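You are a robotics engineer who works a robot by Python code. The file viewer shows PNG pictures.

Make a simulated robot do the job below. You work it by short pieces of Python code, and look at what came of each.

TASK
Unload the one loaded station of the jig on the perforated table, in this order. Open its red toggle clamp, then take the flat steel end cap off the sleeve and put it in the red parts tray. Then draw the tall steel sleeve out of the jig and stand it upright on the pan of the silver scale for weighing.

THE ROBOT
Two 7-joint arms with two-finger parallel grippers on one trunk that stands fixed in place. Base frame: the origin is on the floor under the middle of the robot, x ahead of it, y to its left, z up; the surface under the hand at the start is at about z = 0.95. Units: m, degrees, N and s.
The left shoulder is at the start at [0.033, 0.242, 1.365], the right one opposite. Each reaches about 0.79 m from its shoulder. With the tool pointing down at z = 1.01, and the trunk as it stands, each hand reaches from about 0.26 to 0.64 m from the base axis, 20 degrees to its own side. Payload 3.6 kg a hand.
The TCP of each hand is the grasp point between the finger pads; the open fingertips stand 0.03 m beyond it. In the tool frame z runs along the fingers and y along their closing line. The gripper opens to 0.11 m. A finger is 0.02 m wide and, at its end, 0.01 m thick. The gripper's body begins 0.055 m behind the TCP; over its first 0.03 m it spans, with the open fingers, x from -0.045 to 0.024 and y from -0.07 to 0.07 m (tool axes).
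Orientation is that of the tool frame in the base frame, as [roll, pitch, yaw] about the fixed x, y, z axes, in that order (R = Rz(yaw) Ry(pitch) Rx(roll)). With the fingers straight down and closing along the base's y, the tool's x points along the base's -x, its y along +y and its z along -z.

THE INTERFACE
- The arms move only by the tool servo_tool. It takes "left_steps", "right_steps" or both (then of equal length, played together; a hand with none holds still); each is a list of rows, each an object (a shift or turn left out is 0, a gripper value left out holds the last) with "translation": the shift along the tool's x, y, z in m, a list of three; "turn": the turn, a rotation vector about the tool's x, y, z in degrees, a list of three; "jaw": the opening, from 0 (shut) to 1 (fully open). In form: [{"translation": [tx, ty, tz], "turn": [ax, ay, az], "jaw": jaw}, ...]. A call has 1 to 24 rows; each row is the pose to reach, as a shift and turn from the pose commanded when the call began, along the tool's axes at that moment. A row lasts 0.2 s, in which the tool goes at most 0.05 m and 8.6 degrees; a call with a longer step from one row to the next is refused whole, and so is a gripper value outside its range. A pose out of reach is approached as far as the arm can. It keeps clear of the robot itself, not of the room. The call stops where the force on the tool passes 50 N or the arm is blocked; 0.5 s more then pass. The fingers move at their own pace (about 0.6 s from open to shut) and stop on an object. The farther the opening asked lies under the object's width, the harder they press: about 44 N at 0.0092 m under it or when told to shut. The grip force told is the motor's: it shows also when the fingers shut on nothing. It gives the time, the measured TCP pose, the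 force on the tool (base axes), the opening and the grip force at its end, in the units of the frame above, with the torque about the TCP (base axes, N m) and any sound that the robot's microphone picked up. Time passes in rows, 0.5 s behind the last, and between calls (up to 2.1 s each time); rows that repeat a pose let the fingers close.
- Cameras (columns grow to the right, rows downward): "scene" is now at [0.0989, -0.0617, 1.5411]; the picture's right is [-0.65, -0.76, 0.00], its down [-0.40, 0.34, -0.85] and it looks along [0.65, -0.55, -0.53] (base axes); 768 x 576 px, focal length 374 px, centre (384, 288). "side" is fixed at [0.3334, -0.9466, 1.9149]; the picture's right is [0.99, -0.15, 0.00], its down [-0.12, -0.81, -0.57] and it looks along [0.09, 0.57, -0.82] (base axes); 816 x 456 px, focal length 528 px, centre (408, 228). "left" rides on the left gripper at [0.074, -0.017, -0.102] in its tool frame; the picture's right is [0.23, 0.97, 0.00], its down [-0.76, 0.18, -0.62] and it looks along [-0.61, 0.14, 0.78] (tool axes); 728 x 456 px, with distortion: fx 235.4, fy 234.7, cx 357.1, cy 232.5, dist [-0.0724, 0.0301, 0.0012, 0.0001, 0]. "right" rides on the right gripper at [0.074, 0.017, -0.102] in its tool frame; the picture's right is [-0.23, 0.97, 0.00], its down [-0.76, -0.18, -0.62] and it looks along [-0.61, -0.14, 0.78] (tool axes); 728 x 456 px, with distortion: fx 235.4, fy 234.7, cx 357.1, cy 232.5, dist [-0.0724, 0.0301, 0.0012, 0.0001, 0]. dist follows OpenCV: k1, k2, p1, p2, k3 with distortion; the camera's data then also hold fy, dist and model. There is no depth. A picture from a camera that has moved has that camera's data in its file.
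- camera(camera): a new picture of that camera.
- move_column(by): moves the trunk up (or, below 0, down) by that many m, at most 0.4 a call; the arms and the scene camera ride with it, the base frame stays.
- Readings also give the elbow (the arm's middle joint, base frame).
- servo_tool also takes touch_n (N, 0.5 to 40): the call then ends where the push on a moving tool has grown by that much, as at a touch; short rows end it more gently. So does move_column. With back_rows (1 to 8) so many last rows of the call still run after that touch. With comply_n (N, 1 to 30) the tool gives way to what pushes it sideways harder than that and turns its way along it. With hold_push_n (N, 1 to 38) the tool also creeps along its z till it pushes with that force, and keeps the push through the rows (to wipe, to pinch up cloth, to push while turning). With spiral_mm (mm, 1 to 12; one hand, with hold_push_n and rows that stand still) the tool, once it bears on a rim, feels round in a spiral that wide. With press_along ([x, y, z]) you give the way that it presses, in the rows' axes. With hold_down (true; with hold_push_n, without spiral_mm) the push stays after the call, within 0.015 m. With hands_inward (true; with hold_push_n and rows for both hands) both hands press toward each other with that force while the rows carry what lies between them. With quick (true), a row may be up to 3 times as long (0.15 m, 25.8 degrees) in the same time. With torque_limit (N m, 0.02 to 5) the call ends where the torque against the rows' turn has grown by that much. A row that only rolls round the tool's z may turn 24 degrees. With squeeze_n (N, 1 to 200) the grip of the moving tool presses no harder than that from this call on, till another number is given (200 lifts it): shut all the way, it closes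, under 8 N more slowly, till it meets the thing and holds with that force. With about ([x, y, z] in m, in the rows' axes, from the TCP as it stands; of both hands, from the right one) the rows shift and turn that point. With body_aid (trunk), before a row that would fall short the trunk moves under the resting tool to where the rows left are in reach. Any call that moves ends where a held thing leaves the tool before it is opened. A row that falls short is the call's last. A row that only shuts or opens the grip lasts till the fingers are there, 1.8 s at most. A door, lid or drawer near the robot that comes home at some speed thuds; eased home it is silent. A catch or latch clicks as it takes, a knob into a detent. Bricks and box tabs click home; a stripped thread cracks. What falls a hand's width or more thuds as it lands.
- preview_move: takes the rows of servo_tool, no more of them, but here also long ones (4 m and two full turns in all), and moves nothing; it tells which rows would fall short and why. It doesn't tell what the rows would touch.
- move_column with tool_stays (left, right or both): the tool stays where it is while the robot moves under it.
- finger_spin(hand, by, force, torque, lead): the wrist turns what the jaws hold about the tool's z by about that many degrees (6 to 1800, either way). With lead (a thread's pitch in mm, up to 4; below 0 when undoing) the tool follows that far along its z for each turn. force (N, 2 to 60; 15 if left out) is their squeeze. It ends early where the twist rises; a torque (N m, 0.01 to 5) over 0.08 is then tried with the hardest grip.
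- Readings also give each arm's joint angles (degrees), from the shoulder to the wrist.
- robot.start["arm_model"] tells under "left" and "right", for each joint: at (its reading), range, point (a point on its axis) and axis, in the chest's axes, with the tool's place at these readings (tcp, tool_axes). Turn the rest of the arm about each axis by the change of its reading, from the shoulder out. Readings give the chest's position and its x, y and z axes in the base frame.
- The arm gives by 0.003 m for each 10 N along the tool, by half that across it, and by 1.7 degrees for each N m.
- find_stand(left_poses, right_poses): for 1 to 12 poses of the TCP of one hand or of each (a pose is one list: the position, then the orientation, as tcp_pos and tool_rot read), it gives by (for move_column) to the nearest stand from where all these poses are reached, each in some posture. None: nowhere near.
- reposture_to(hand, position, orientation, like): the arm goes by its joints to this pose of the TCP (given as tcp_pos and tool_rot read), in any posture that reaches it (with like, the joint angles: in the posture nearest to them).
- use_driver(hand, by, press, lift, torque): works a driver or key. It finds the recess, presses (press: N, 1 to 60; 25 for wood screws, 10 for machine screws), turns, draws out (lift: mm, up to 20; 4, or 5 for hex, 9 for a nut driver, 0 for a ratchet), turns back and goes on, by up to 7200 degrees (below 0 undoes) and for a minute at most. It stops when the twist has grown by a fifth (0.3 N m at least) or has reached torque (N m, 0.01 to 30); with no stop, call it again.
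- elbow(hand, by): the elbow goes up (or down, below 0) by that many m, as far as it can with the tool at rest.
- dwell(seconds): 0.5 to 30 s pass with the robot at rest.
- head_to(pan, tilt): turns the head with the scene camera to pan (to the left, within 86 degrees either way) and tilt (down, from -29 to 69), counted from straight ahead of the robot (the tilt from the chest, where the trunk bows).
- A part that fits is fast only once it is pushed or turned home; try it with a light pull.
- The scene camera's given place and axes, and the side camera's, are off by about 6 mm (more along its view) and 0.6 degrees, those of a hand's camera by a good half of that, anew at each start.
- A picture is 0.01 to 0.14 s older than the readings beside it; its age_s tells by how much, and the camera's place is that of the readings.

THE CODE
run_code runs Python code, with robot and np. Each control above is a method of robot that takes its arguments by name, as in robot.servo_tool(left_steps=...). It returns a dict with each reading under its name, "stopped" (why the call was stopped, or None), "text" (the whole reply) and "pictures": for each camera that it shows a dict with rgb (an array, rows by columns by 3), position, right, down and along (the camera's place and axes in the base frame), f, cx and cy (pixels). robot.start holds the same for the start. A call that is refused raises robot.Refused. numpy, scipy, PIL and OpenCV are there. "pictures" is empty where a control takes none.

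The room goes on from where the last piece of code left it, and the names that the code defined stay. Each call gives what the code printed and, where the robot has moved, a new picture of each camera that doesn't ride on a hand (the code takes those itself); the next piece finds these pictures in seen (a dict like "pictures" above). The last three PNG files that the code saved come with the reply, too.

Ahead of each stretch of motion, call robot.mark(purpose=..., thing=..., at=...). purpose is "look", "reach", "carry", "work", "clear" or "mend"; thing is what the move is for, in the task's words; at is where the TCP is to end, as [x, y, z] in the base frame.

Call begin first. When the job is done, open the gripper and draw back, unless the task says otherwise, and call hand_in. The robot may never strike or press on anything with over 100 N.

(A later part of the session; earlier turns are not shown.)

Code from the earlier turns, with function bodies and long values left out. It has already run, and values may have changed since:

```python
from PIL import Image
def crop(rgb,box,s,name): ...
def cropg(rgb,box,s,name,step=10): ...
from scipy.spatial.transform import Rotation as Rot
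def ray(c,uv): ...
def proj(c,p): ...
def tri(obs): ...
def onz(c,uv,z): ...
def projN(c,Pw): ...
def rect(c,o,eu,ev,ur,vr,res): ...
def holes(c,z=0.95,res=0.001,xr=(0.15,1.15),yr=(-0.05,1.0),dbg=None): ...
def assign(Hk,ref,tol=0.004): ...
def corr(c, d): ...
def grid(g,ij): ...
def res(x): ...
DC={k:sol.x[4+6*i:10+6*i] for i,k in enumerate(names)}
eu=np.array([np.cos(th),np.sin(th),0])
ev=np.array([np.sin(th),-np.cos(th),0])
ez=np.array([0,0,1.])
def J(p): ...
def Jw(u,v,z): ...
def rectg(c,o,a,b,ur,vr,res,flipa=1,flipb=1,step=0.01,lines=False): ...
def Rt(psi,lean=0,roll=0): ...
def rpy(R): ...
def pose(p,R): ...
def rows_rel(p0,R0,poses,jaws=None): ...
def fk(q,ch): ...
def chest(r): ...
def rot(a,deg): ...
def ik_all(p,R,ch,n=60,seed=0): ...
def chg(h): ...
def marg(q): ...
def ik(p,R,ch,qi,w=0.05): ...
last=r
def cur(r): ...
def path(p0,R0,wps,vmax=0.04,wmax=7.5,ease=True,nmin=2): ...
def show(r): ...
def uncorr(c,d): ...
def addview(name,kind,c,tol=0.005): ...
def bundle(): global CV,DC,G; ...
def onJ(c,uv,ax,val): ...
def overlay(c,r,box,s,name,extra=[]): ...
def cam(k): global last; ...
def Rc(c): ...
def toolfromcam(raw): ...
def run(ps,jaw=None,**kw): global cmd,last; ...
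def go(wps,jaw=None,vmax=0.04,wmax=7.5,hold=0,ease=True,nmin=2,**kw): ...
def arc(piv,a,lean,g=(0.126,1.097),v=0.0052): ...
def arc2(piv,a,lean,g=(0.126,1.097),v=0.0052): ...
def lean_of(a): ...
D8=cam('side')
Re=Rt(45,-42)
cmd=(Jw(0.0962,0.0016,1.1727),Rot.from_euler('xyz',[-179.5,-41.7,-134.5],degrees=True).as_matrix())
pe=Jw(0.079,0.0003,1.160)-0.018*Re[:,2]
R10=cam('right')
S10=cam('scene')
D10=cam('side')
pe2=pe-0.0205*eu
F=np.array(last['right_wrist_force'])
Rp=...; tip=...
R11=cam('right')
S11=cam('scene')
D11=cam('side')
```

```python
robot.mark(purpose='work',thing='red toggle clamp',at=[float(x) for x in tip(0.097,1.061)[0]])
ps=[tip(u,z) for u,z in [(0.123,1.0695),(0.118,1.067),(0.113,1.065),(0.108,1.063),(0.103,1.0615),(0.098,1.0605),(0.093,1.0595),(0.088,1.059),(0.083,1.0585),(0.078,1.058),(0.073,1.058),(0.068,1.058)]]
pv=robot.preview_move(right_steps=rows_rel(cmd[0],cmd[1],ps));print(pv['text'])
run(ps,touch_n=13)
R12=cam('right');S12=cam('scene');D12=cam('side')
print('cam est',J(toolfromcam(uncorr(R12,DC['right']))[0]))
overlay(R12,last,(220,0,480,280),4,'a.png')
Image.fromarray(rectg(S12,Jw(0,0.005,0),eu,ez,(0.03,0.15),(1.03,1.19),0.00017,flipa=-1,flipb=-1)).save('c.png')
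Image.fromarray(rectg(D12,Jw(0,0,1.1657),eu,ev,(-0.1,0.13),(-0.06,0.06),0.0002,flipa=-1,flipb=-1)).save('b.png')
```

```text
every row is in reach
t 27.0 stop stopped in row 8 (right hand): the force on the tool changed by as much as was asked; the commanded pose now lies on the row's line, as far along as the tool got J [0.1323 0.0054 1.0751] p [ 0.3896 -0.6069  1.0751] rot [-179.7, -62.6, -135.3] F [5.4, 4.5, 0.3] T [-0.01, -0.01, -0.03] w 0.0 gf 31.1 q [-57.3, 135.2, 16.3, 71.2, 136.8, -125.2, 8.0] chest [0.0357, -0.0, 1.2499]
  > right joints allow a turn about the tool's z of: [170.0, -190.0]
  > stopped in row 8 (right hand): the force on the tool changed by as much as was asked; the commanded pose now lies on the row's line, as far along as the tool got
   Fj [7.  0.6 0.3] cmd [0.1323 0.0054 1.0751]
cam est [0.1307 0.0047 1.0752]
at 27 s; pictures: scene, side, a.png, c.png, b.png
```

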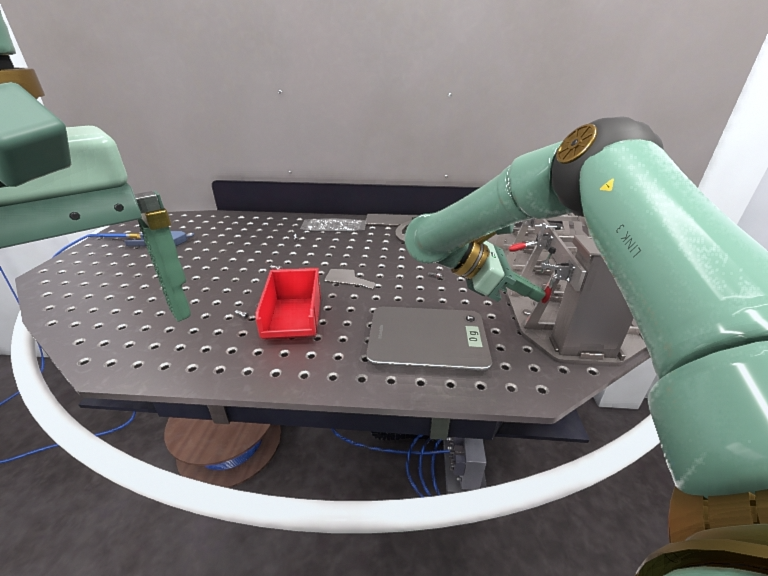

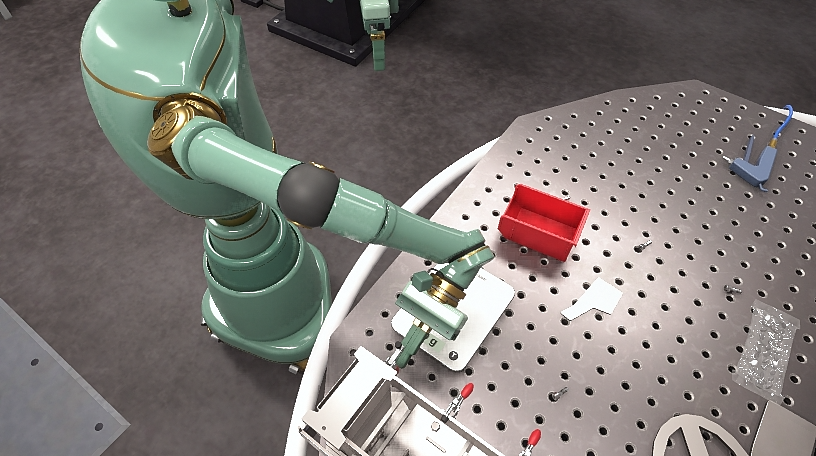

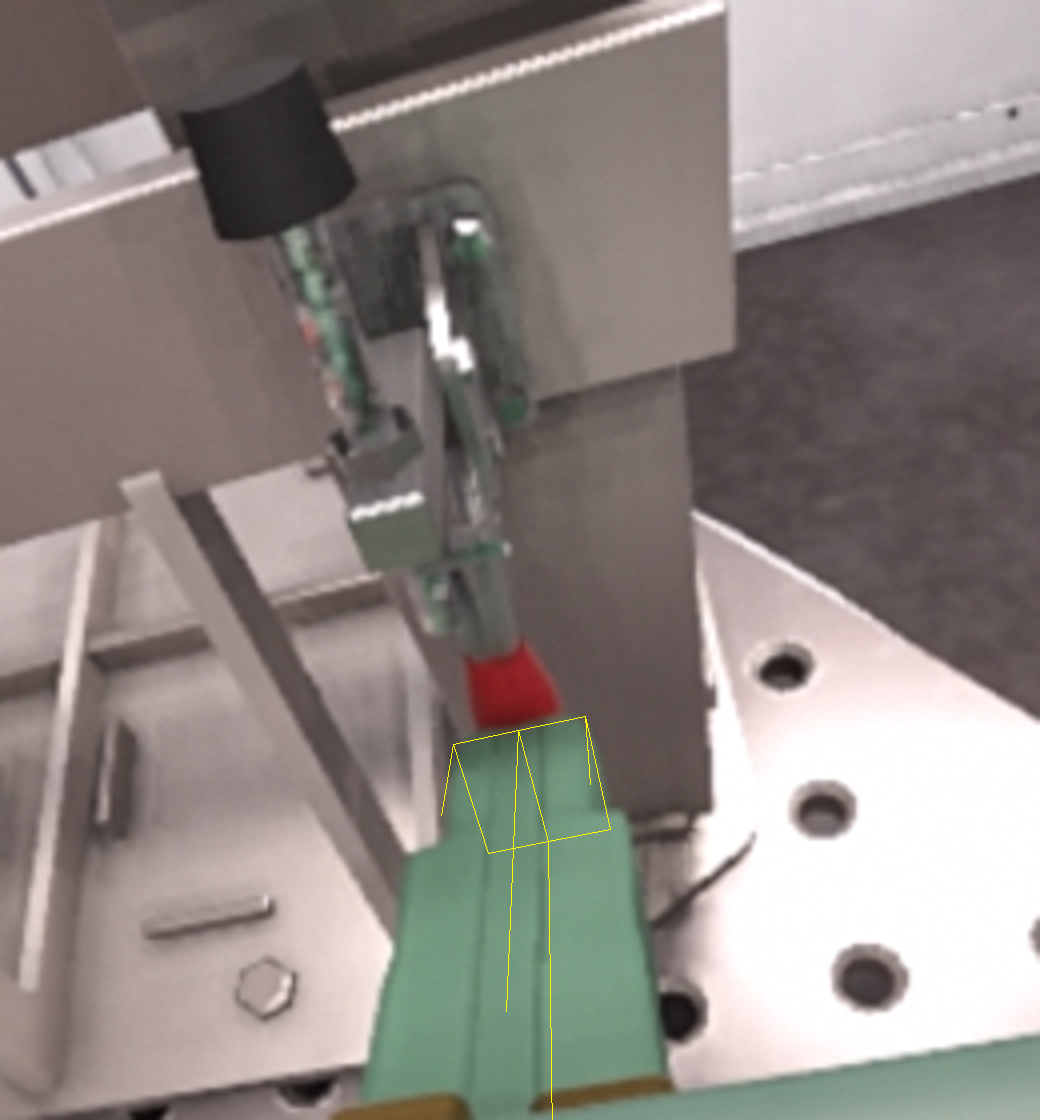

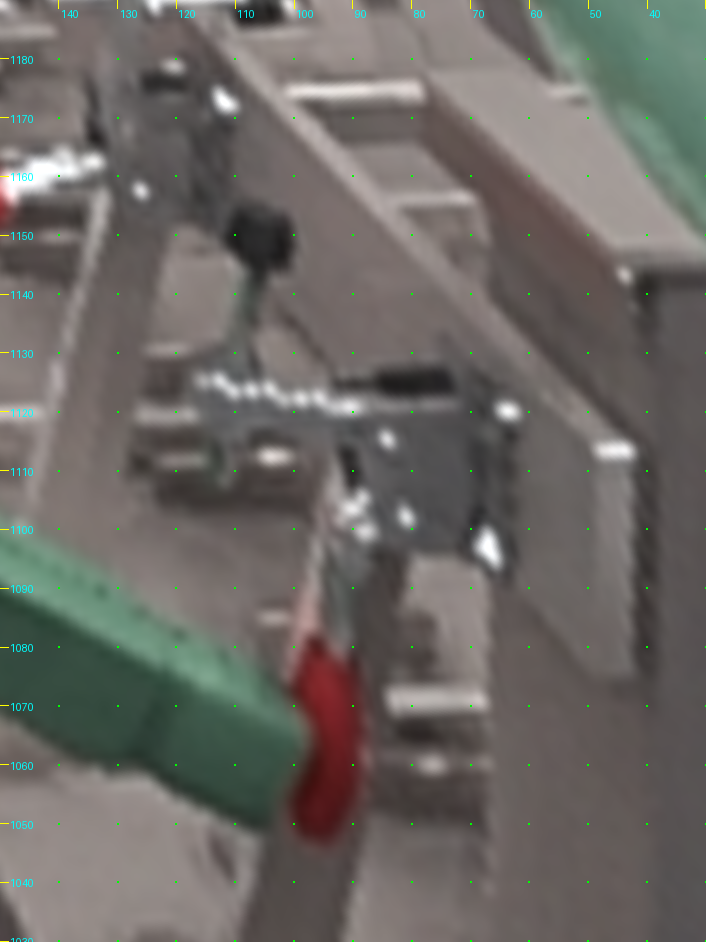

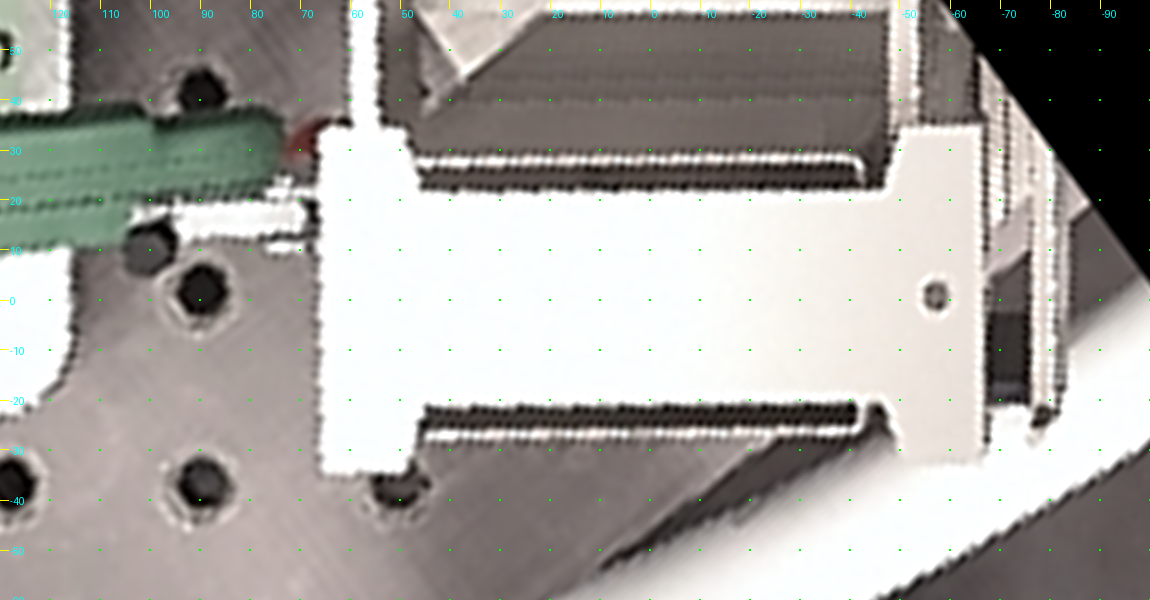

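```python
cmd=(Jw(0.126,0.0052,1.0745),Rp)
Rv=Rt(45);UC=-0.027
wps=[(Jw(.158,.004,1.10),Rt(45,-58)),(Jw(.152,.002,1.195),Rt(45,-36)),(Jw(.06,.0006,1.232),Rt(45,-12)),(Jw(UC+0.012,.0006,1.222),Rt(45,-1)),(Jw(UC,.0006,1.206),Rv)]
ps=path(cmd[0],cmd[1],wps,vmax=0.04)
pv=robot.preview_move(right_steps=rows_rel(cmd[0],cmd[1],ps));print(pv['text'],len(ps))
print([np.round(J(p[0]+0.03*p[1][:,2]),3) for p in ps])
if 'every row' in pv['text']:
    robot.mark(purpose='reach',thing='flat steel end cap',at=[float(x) for x in Jw(UC,.0006,1.193)])
    run(ps,jaw=[0,0,0]+[0.47]*(len(ps)-3))
R13=cam('right');S13=cam('scene');D13=cam('side')
print('cam est',J(toolfromcam(uncorr(R13,DC['right']))[0]))
capL=[[Jw(u,v,1.1657) for u,v in [(-.046,.0218),(.046,.0218),(.05,.0345),(.066,.0345),(.066,-.0335),(.05,-.0335),(.046,-.0208),(-.046,-.0208),(-.05,-.0335),(-.066,-.0335),(-.066,.0345),(-.05,.0345),(-.046,.0218)]]]
overlay(R13,last,(220,60,500,300),4,'a.png',extra=capL)
cropg(S13['rgb'],(520,170,700,320),6,'b.png')
```

```text
every row is in reach 10
[array([0.122, 0.004, 1.072]), array([0.134, 0.004, 1.1  ]), array([0.135, 0.003, 1.136]), array([0.134, 0.002, 1.166]), array([0.126, 0.001, 1.183]), array([0.097, 0.001, 1.196]), array([0.062, 0.001, 1.203]), array([0.024, 0.001, 1.2  ]), array([-0.015,  0.001,  1.192]), array([-0.027,  0.001,  1.176])]
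t 29.4 stop None J [-0.0204 -0.0023  1.2063] p [ 0.2759 -0.7092  1.2063] rot [-180.0, 0.1, -135.1] F [-0.3, 0.1, -0.8] T [0.0, 0.04, 0.01] w 0.0519 gf 0.1 q [41.2, 99.7, -18.6, 65.2, 144.2, -140.2, -20.0] chest [0.036, -0.0001, 1.2518]
  > right joints allow a turn about the tool's z of: [220.0, -170.0]
   Fj [-0.1 -0.3 -0.8] cmd [-0.027   0.0006  1.206 ]
cam est [-0.0207 -0.0028  1.2041]
at 29 s; pictures: scene, side, a.png, b.png
```

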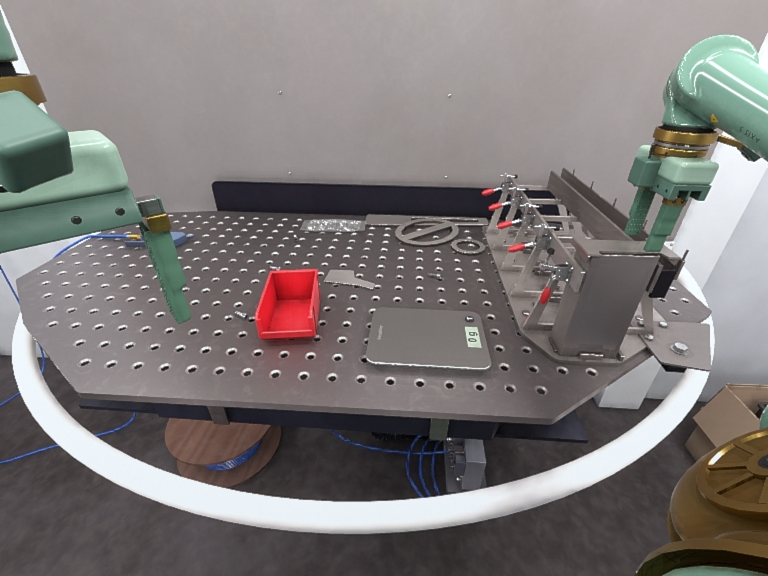

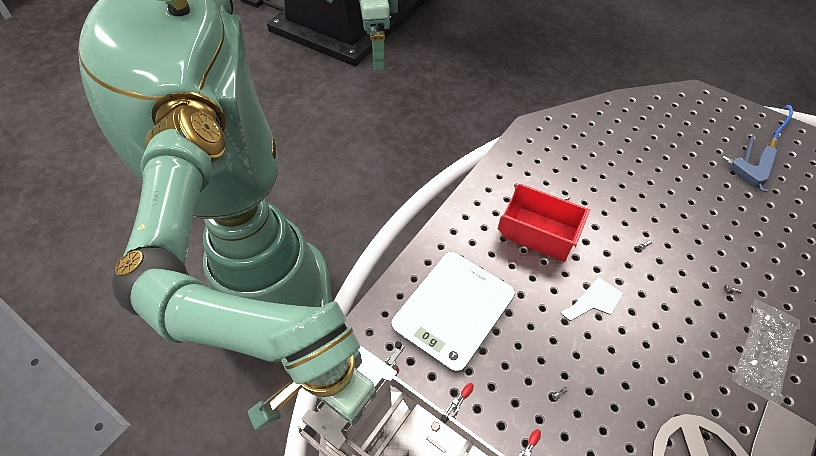

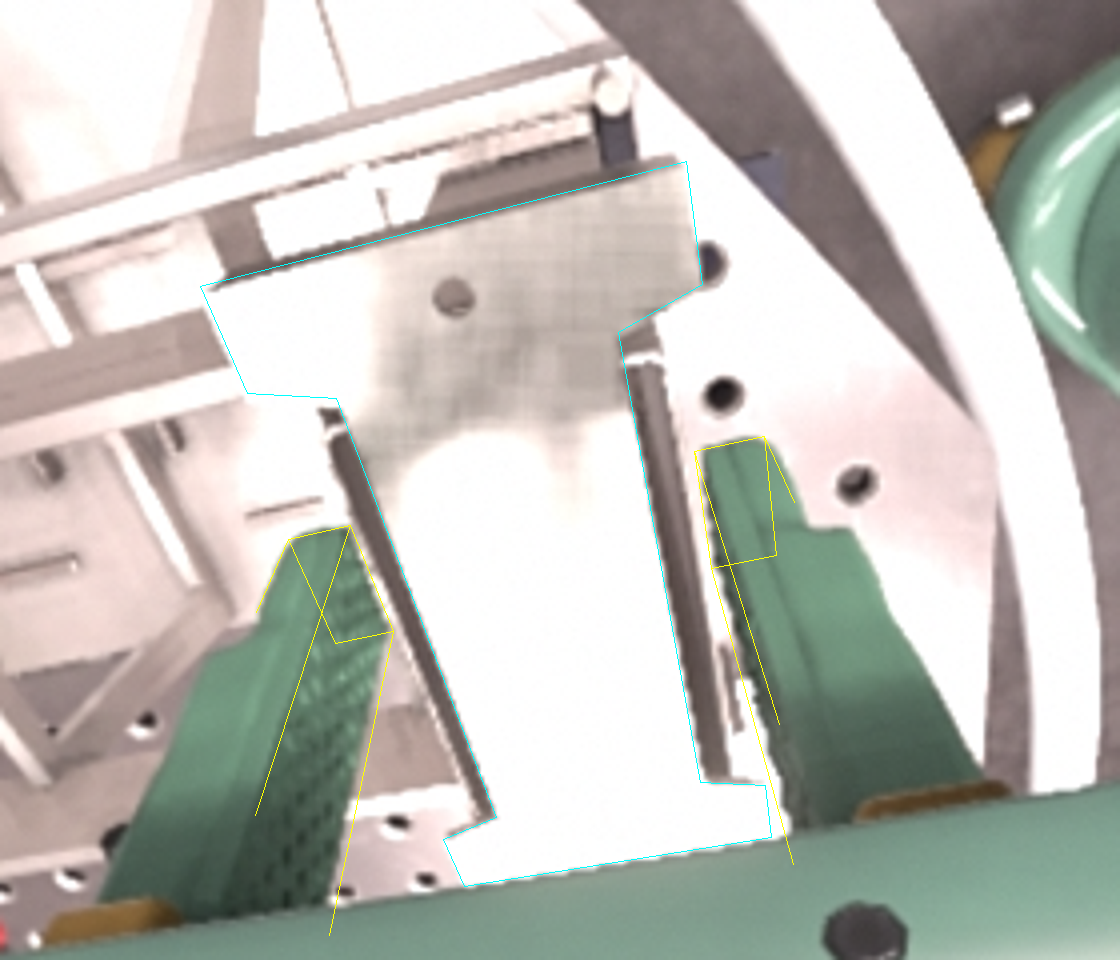

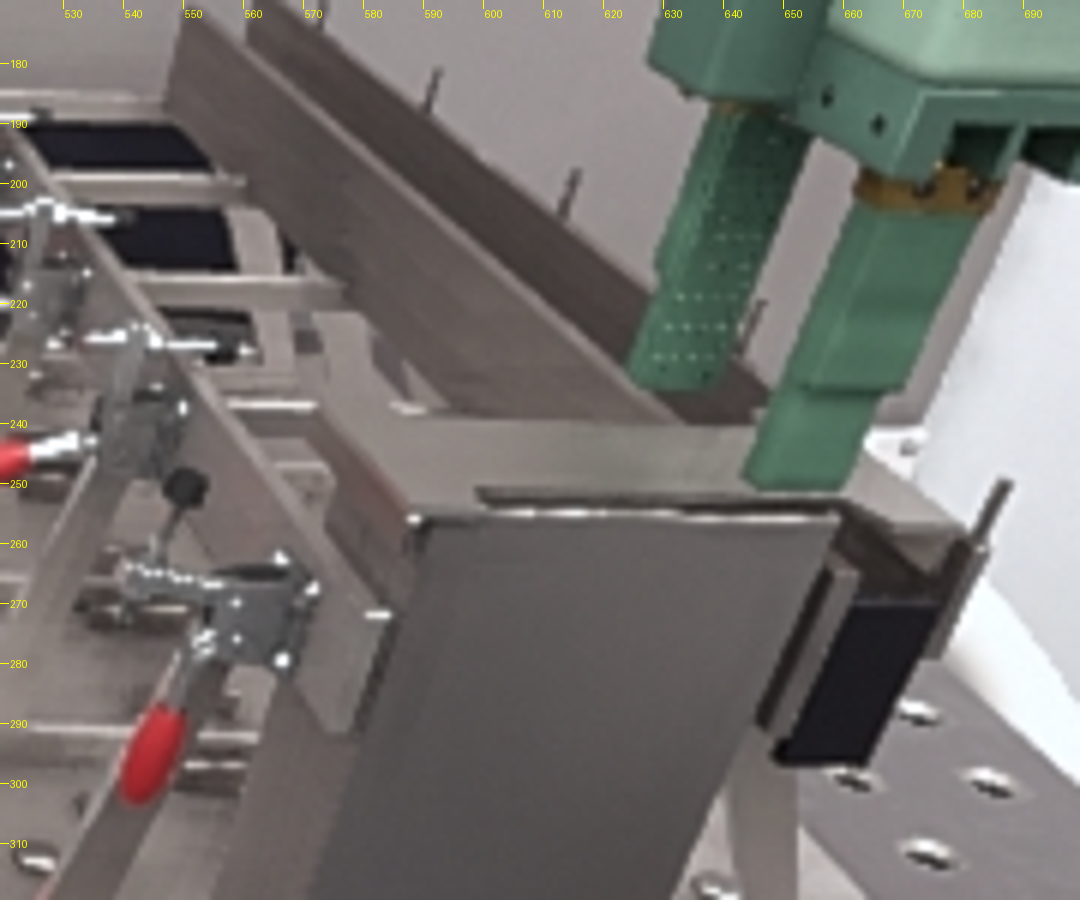

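```python
cmd=(Jw(-0.0205,-0.0025,1.205),Rv)
UC=-0.028
ps=[(Jw(UC+0.002,0.0,1.202),Rv),(Jw(UC,0.0005,1.199),Rv)]+[(Jw(UC,0.0005,z),Rv) for z in (1.197,1.1955,1.194,1.1928,1.1916,1.1904,1.1892,1.188)]
run(ps,touch_n=3)
R14=cam('right');S14=cam('scene')
print('cam est',J(toolfromcam(uncorr(R14,DC['right']))[0]))
overlay(R14,last,(220,60,500,300),4,'a.png',extra=capL)
cropg(S14['rgb'],(600,210,700,290),10,'b.png')
```

```text
t 31.7 stop stopped in row 9 (right hand): the force on the tool changed by as much as was asked; the commanded pose now lies on the row's line, as far along as the tool got J [-0.0303  0.0029  1.1931] p [ 0.2726 -0.7199  1.1931] rot [-180.0, -0.1, -135.2] F [0.4, -0.2, -0.8] T [-0.02, -0.02, -0.01] w 0.0519 gf 0.1 q [43.9, 99.0, -22.3, 63.5, 141.4, -137.9, -23.6] chest [0.0357, -0.0001, 1.2517]
  > right joints allow a turn about the tool's z of: [230.0, -160.0]
  > stopped in row 9 (right hand): the force on the tool changed by as much as was asked; the commanded pose now lies on the row's line, as far along as the tool got
   Fj [ 0.1  0.4 -0.8] cmd [-0.0303  0.0029  1.1931]
cam est [-0.0314  0.0019  1.193 ]
at 32 s; pictures: scene, side, a.png, b.png
```

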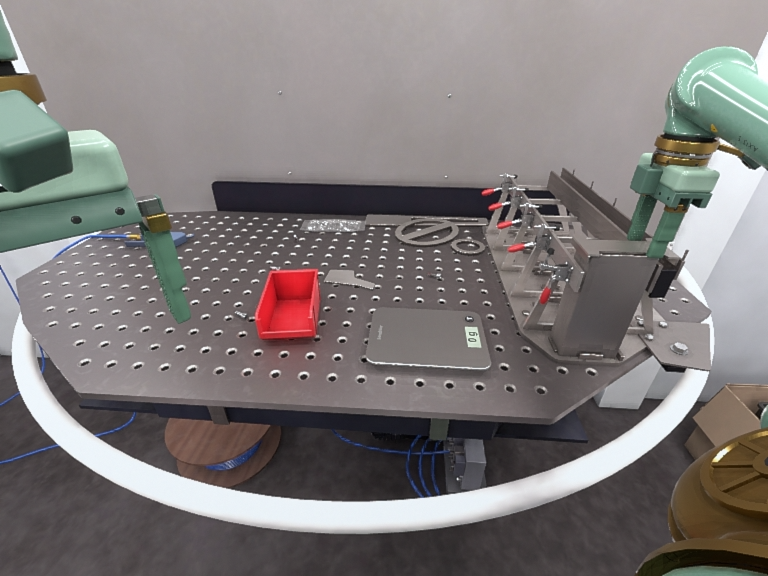

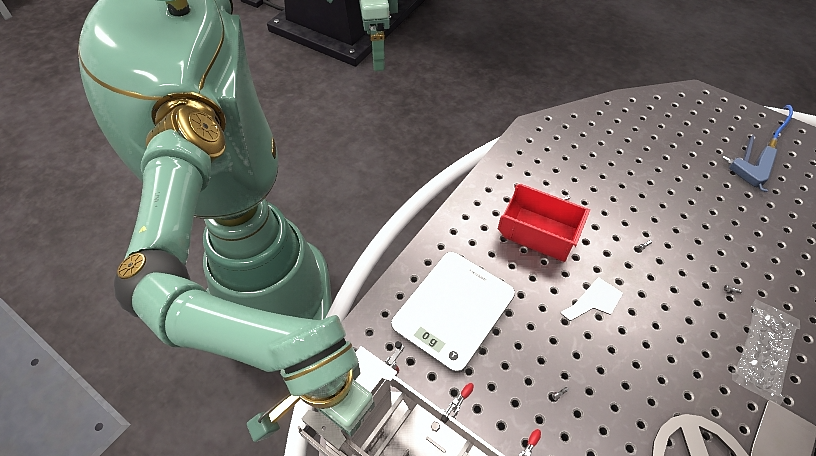

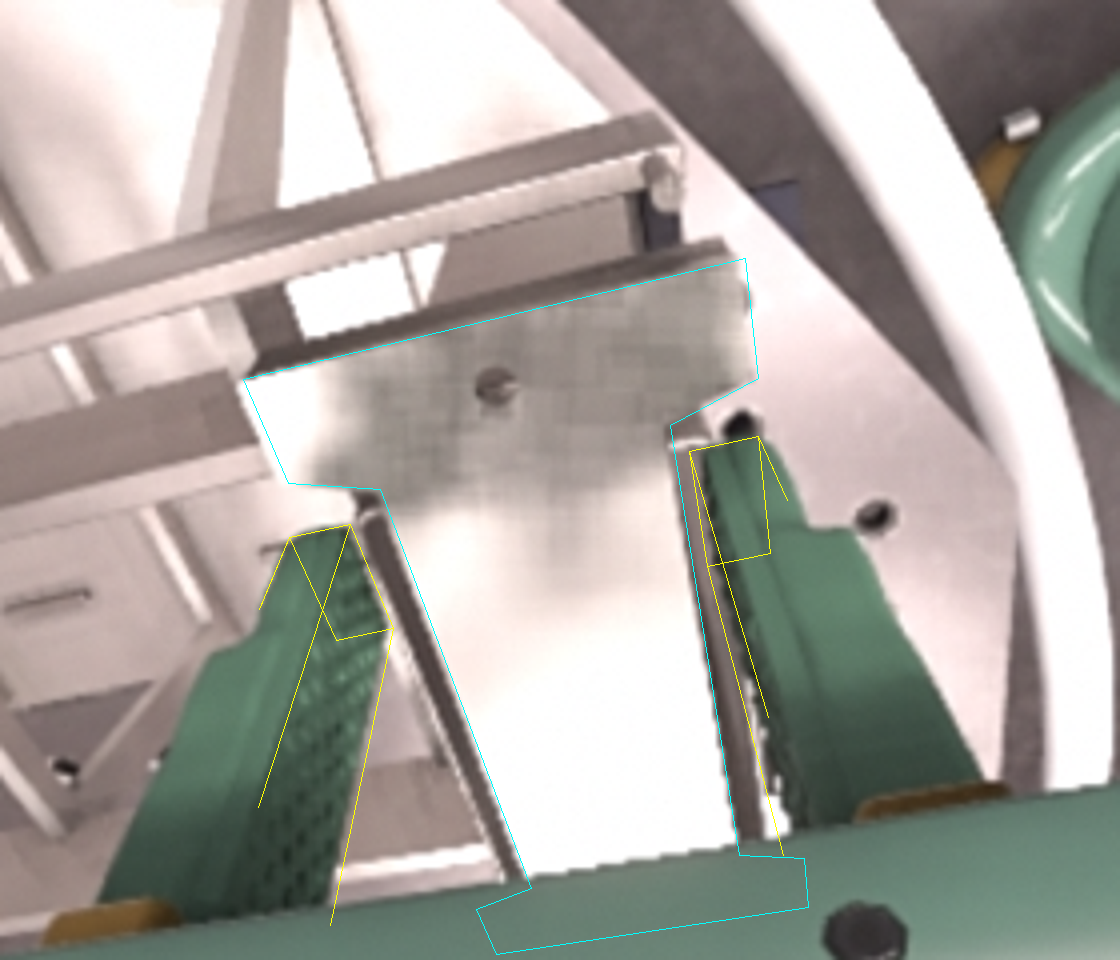

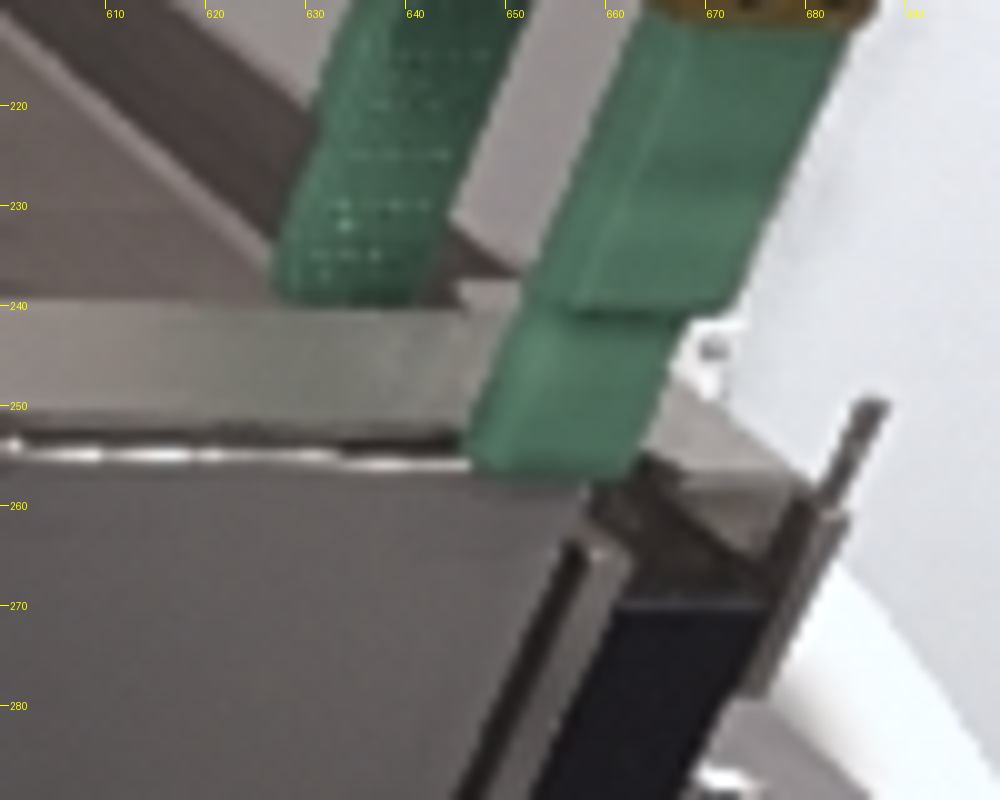

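```python
cmd=(Jw(-0.0308,0.002,1.193),Rv)
pc=Jw(-0.0305,0.0008,1.1923)
run([(pc,Rv)]*3,jaw=[0.45,0.0,0.0])
if 0.038<last['right_grip_width']<0.0445:
    robot.mark(purpose='carry',thing='flat steel end cap',at=[0.699,-0.309,0.995])
    run([(pc+d*ez,Rv) for d in (0.004,0.013,0.026,0.036)])
R15=cam('right');S15=cam('scene');D15=cam('side')
cropg(R15['rgb'],(220,60,500,300),4,'a.png',step=20)
cropg(S15['rgb'],(550,180,710,290),7,'b.png')
```

```text
t 32.9 stop None J [-0.0309  0.0001  1.1928] p [ 0.2702 -0.7183  1.1928] rot [179.9, -0.2, -135.4] F [0.7, -0.6, 4.5] T [0.1, 0.11, 0.06] w 0.0416 gf 44.2 q [44.3, 99.5, -23.5, 64.0, 141.8, -137.3, -23.6] chest [0.0355, 0.0003, 1.2518]
  > right joints allow a turn about the tool's z of: [230.0, -160.0]
   Fj [0.1 0.9 4.5] cmd [-0.0305  0.0008  1.1923]
t 34.2 stop None J [-0.0307  0.0007  1.2288] p [ 0.2708 -0.7186  1.2288] rot [-180.0, -0.2, -135.6] F [-0.1, 0.6, -1.8] T [-0.06, 0.05, 0.02] w 0.0416 gf 43.7 q [25.6, 102.8, -4.9, 59.5, 147.3, -141.0, -22.5] chest [0.0353, -0.0009, 1.2521]
  > right joints allow a turn about the tool's z of: [220.0, -160.0]
   Fj [ 0.4 -0.5 -1.8] cmd [-0.0305  0.0008  1.2283]
at 34 s; pictures: scene, side, a.png, b.png
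```

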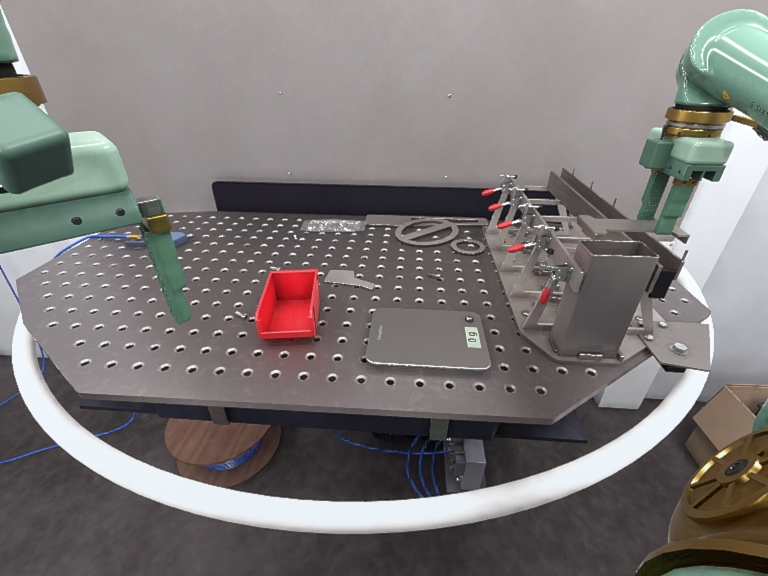

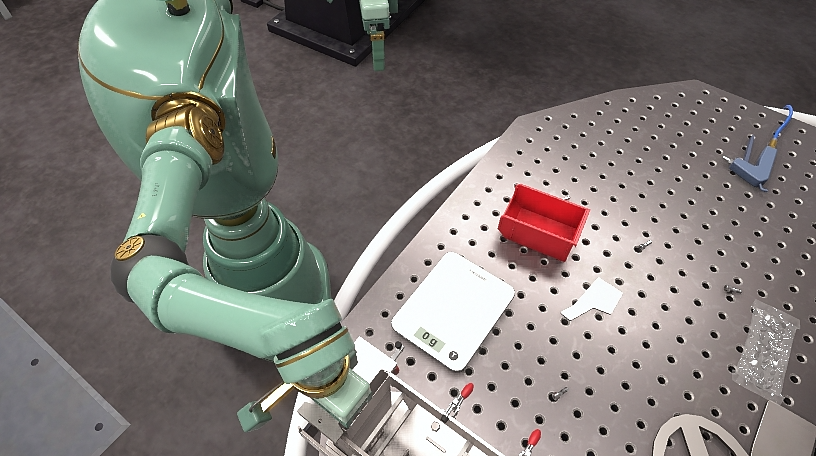

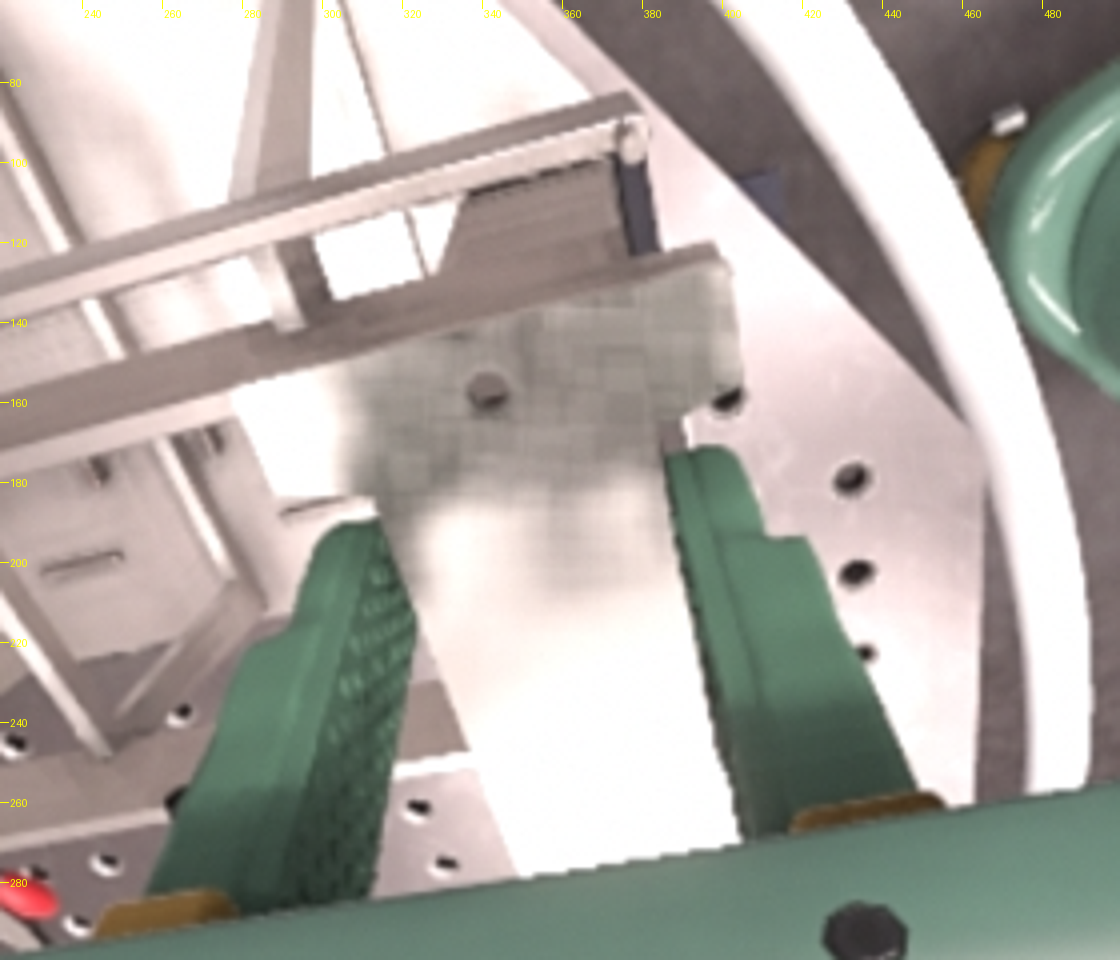

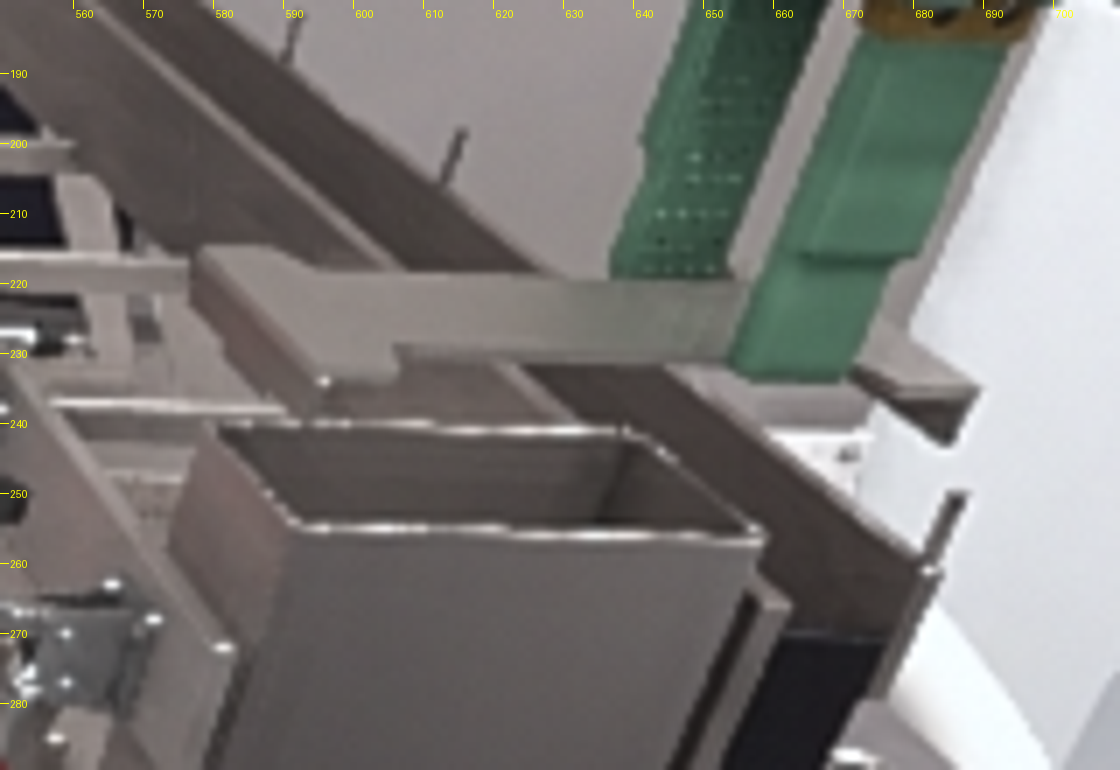

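```python
cropg(CV['S1']['rgb'],(245,258,335,348),11,'a.png',step=5)
cropg(CV['side0']['rgb'],(490,175,600,270),10,'b.png',step=5)
cropg(CV['right0']['rgb'],(385,205,475,280),11,'c.png',step=5)
```

```text
at 34 s; pictures: a.png, b.png, c.png
```

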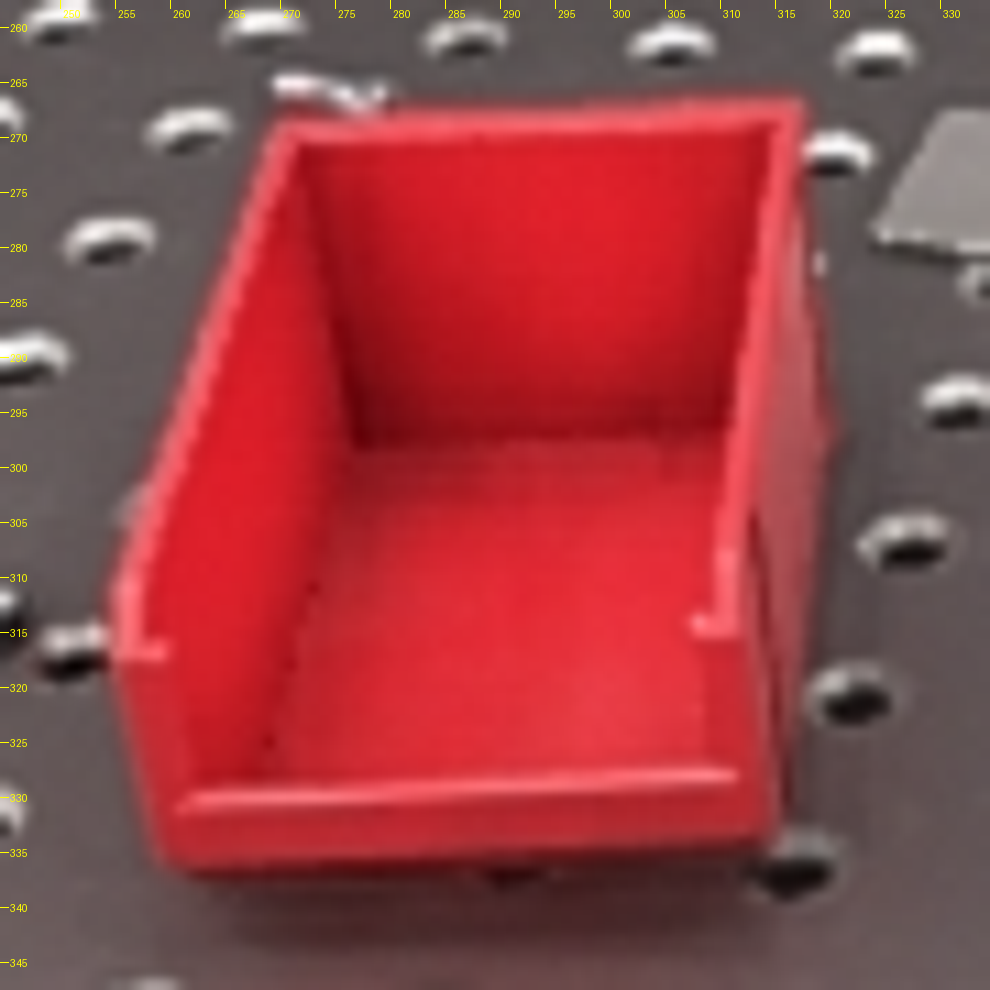

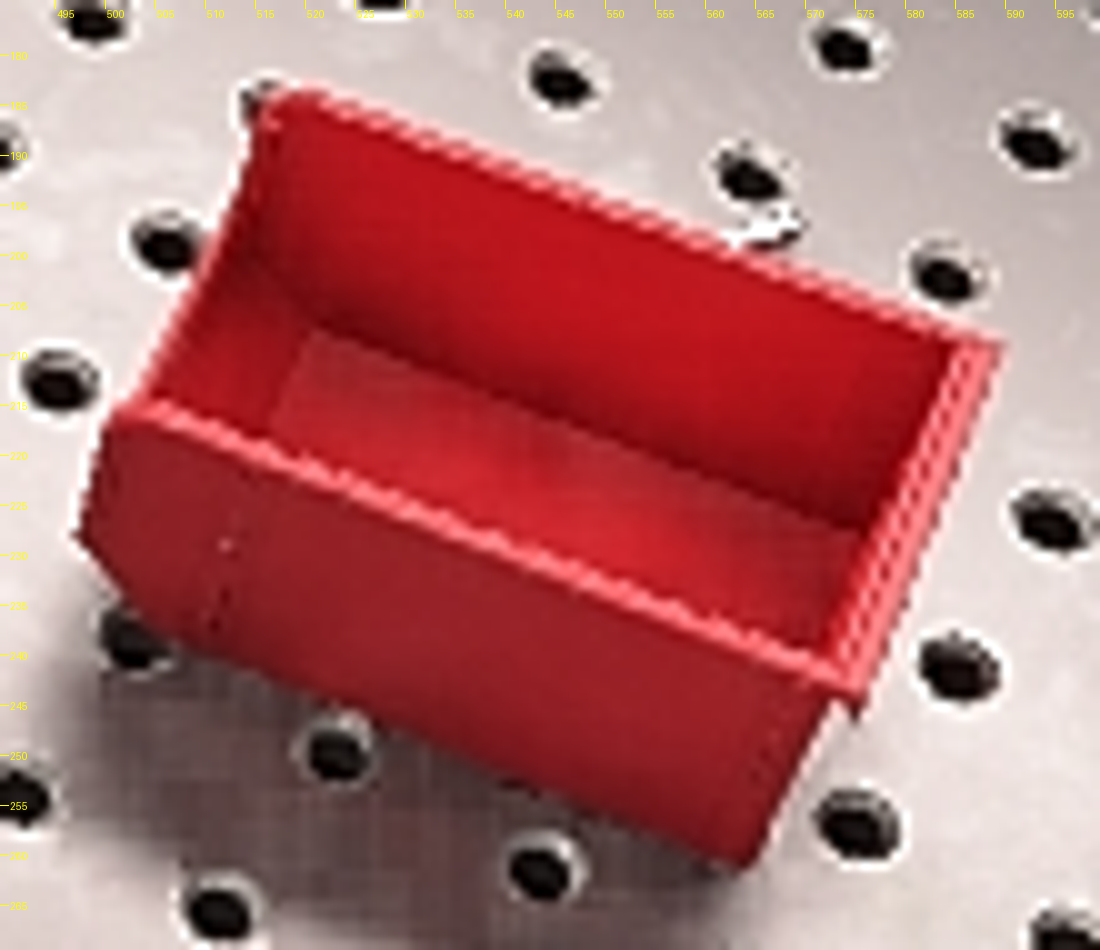

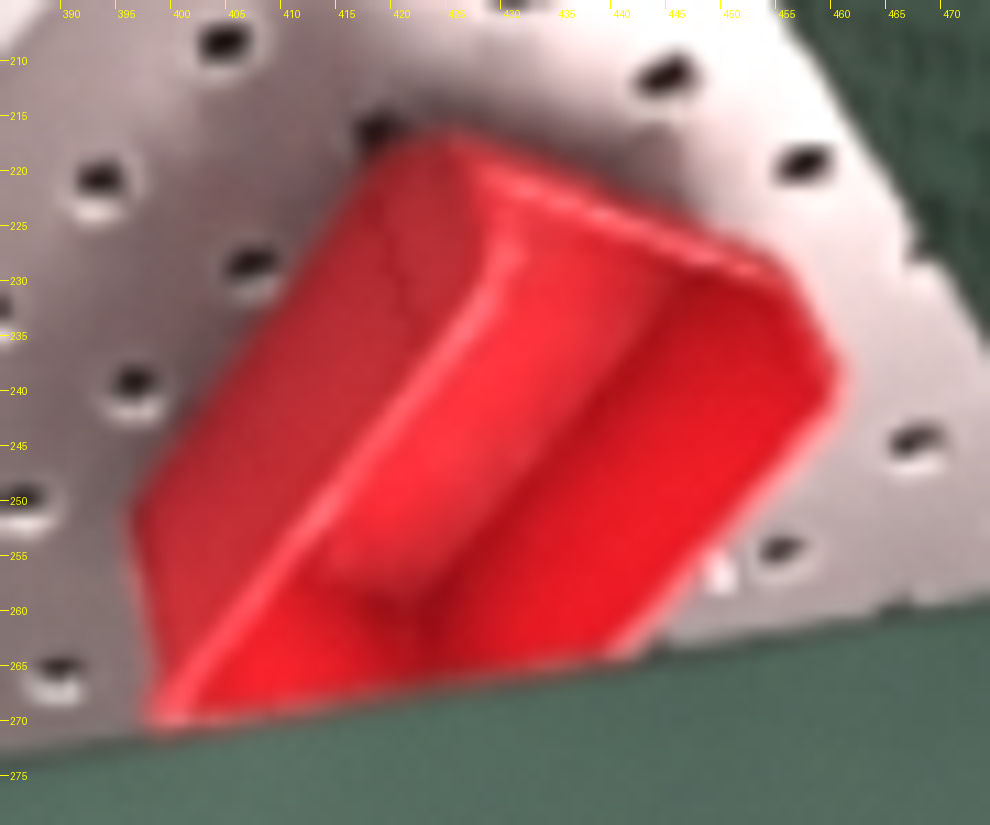

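```python
s1,d0,r0=CV['S1'],CV['side0'],CV['right0']
T={}
for n,ob in {'inBL':[(s1,(271.7,270.7)),(d0,(584.3,209))],'inBR':[(s1,(314.3,269.5)),(d0,(572.3,240.5))],'FLtop':[(s1,(256,310)),(d0,(520.5,184))],'FRtop':[(s1,(310.6,308)),(d0,(504,215.5))],
 'tabL':[(s1,(259.5,316.8)),(d0,(516.3,186.8))],'lipRlow':[(s1,(315,334)),(d0,(497,228.3)),(r0,(425.5,216.5))],'botBR':[(s1,(320.5,298)),(d0,(564,261.5)),(r0,(396,252))]}.items():
    p,e=tri(ob);T[n]=p;print(n,p,e)
dL=T['inBL']-T['FLtop'];dR=T['inBR']-T['FRtop'];db=T['inBL']-T['inBR']
print(np.degrees(np.arctan2(dL[1],dL[0])),np.degrees(np.arctan2(dR[1],dR[0])),np.degrees(np.arctan2(db[1],db[0]))-90)
PSI=-36.0
ta=np.array([np.cos(np.radians(PSI)),np.sin(np.radians(PSI)),0]);tb=np.array([-ta[1],ta[0],0])
TO=(T['inBL']+T['inBR'])/2;TO[2]=0
def Tt(p):q=np.array(p)-TO;return np.array([q@ta,q@tb,q[2]])
def Tw(a,b,z):return TO+a*ta+b*tb+z*ez
for n in T:print(n,Tt(T[n]))
def onT(c,uv,ax,val):
    o,d=ray(c,uv);o=Tt(o);d=np.array([d@ta,d@tb,d[2]]);return o+d*(val-o[ax])/d[ax]
print('floor BL',onT(s1,(277,298.3),1,0.047),onT(s1,(277,298.3),0,0.0),'floor FL',onT(d0,(520.7,207),2,0.953),onT(d0,(516,217),2,0.953),'floor edge',onT(d0,(575,227.7),2,0.953))
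a_l=Tt(T['lipRlow'])[0]
print('lip top',onT(s1,(261,330.3),0,a_l+.001),onT(s1,(311,328),0,a_l+.001),'tabR',onT(s1,(307.3,314.3),0,a_l+.001),onT(d0,(507,207),0,a_l+.001))
for a,z,lean in [(-0.10,0.995,0),(-0.10,1.035,0),(-0.10,1.05,0),(-0.105,1.035,0),(-0.13,1.04,0),(-0.10,1.035,6)]:
    r=robot.preview_move(right_steps=rows_rel(cmd[0],cmd[1],[(Tw(a,0,z),Rt(PSI,lean))]));print(a,z,lean,Tw(a,0,z),r['text'].split(';',2)[-1][:70])
```

```text
inBL [ 0.8118 -0.3325  1.0244] [array([-0.1, -0.1]), array([-0.1,  0.1])]
inBR [ 0.7606 -0.4054  1.023 ] [array([-0.1, -0.1]), array([-0.1,  0.2])]
FLtop [ 0.6965 -0.2454  1.0247] [array([0.1, 0. ]), array([ 0., -0.])]
FRtop [ 0.6388 -0.3235  1.0244] [array([0.1, 0.1]), array([ 0.1, -0.1])]
tabL [ 0.688  -0.2455  1.0151] [array([-0.5, -0.3]), array([-0.2,  0.4])]
lipRlow [ 0.6308 -0.3201  0.9722] [array([-0.8, -0.4]), array([-0.5,  0.5]), array([-0.1,  0.1])]
botBR [ 0.7599 -0.4115  0.95  ] [array([-0.7, -1. ]), array([-0.1,  0.4]), array([-0.1, -0.7])]
-37.04234688521605 -33.913767397955795 -35.10990509131744
inBL [-0.0007  0.0445  1.0244]
inBR [ 0.0007 -0.0445  1.023 ]
FLtop [-0.1452  0.0472  1.0247]
FRtop [-0.146  -0.0499  1.0244]
tabL [-0.152   0.0422  1.0151]
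lipRlow [-0.1544 -0.0519  0.9722]
botBR [ 0.0037 -0.0499  0.95  ]
floor BL [0.0126 0.047  0.9453] [0.     0.0438 0.9535] floor FL [-0.1302  0.0447  0.953 ] [-0.1297  0.0129  0.953 ] floor edge [-0.0019  0.0459  0.953 ]
lip top [-0.1534  0.0436  0.9848] [-0.1534 -0.0471  0.9848] tabR [-0.1534 -0.0436  1.0163] [-0.1534  0.0021  0.9886]
-0.1 0.995 0 [ 0.7053 -0.3102  0.995 ]  the last pose is in reach with the trunk moved by -0.2 m; with body_a
-0.1 1.035 0 [ 0.7053 -0.3102  1.035 ]  no clear posture reaches the last pose from here; with body_aid the r
-0.1 1.05 0 [ 0.7053 -0.3102  1.05  ]  no clear posture reaches the last pose from here; with body_aid the r
-0.105 1.035 0 [ 0.7013 -0.3072  1.035 ]  no clear posture reaches the last pose from here; with body_aid the r
-0.13 1.04 0 [ 0.681  -0.2925  1.04  ]  the last pose is in reach with the trunk moved by -0.15 m; with body_
-0.1 1.035 6 [ 0.7053 -0.3102  1.035 ]  the last pose is in reach with the trunk moved by -0.2 m; with body_a
at 34 s; pictures: scene, side
```

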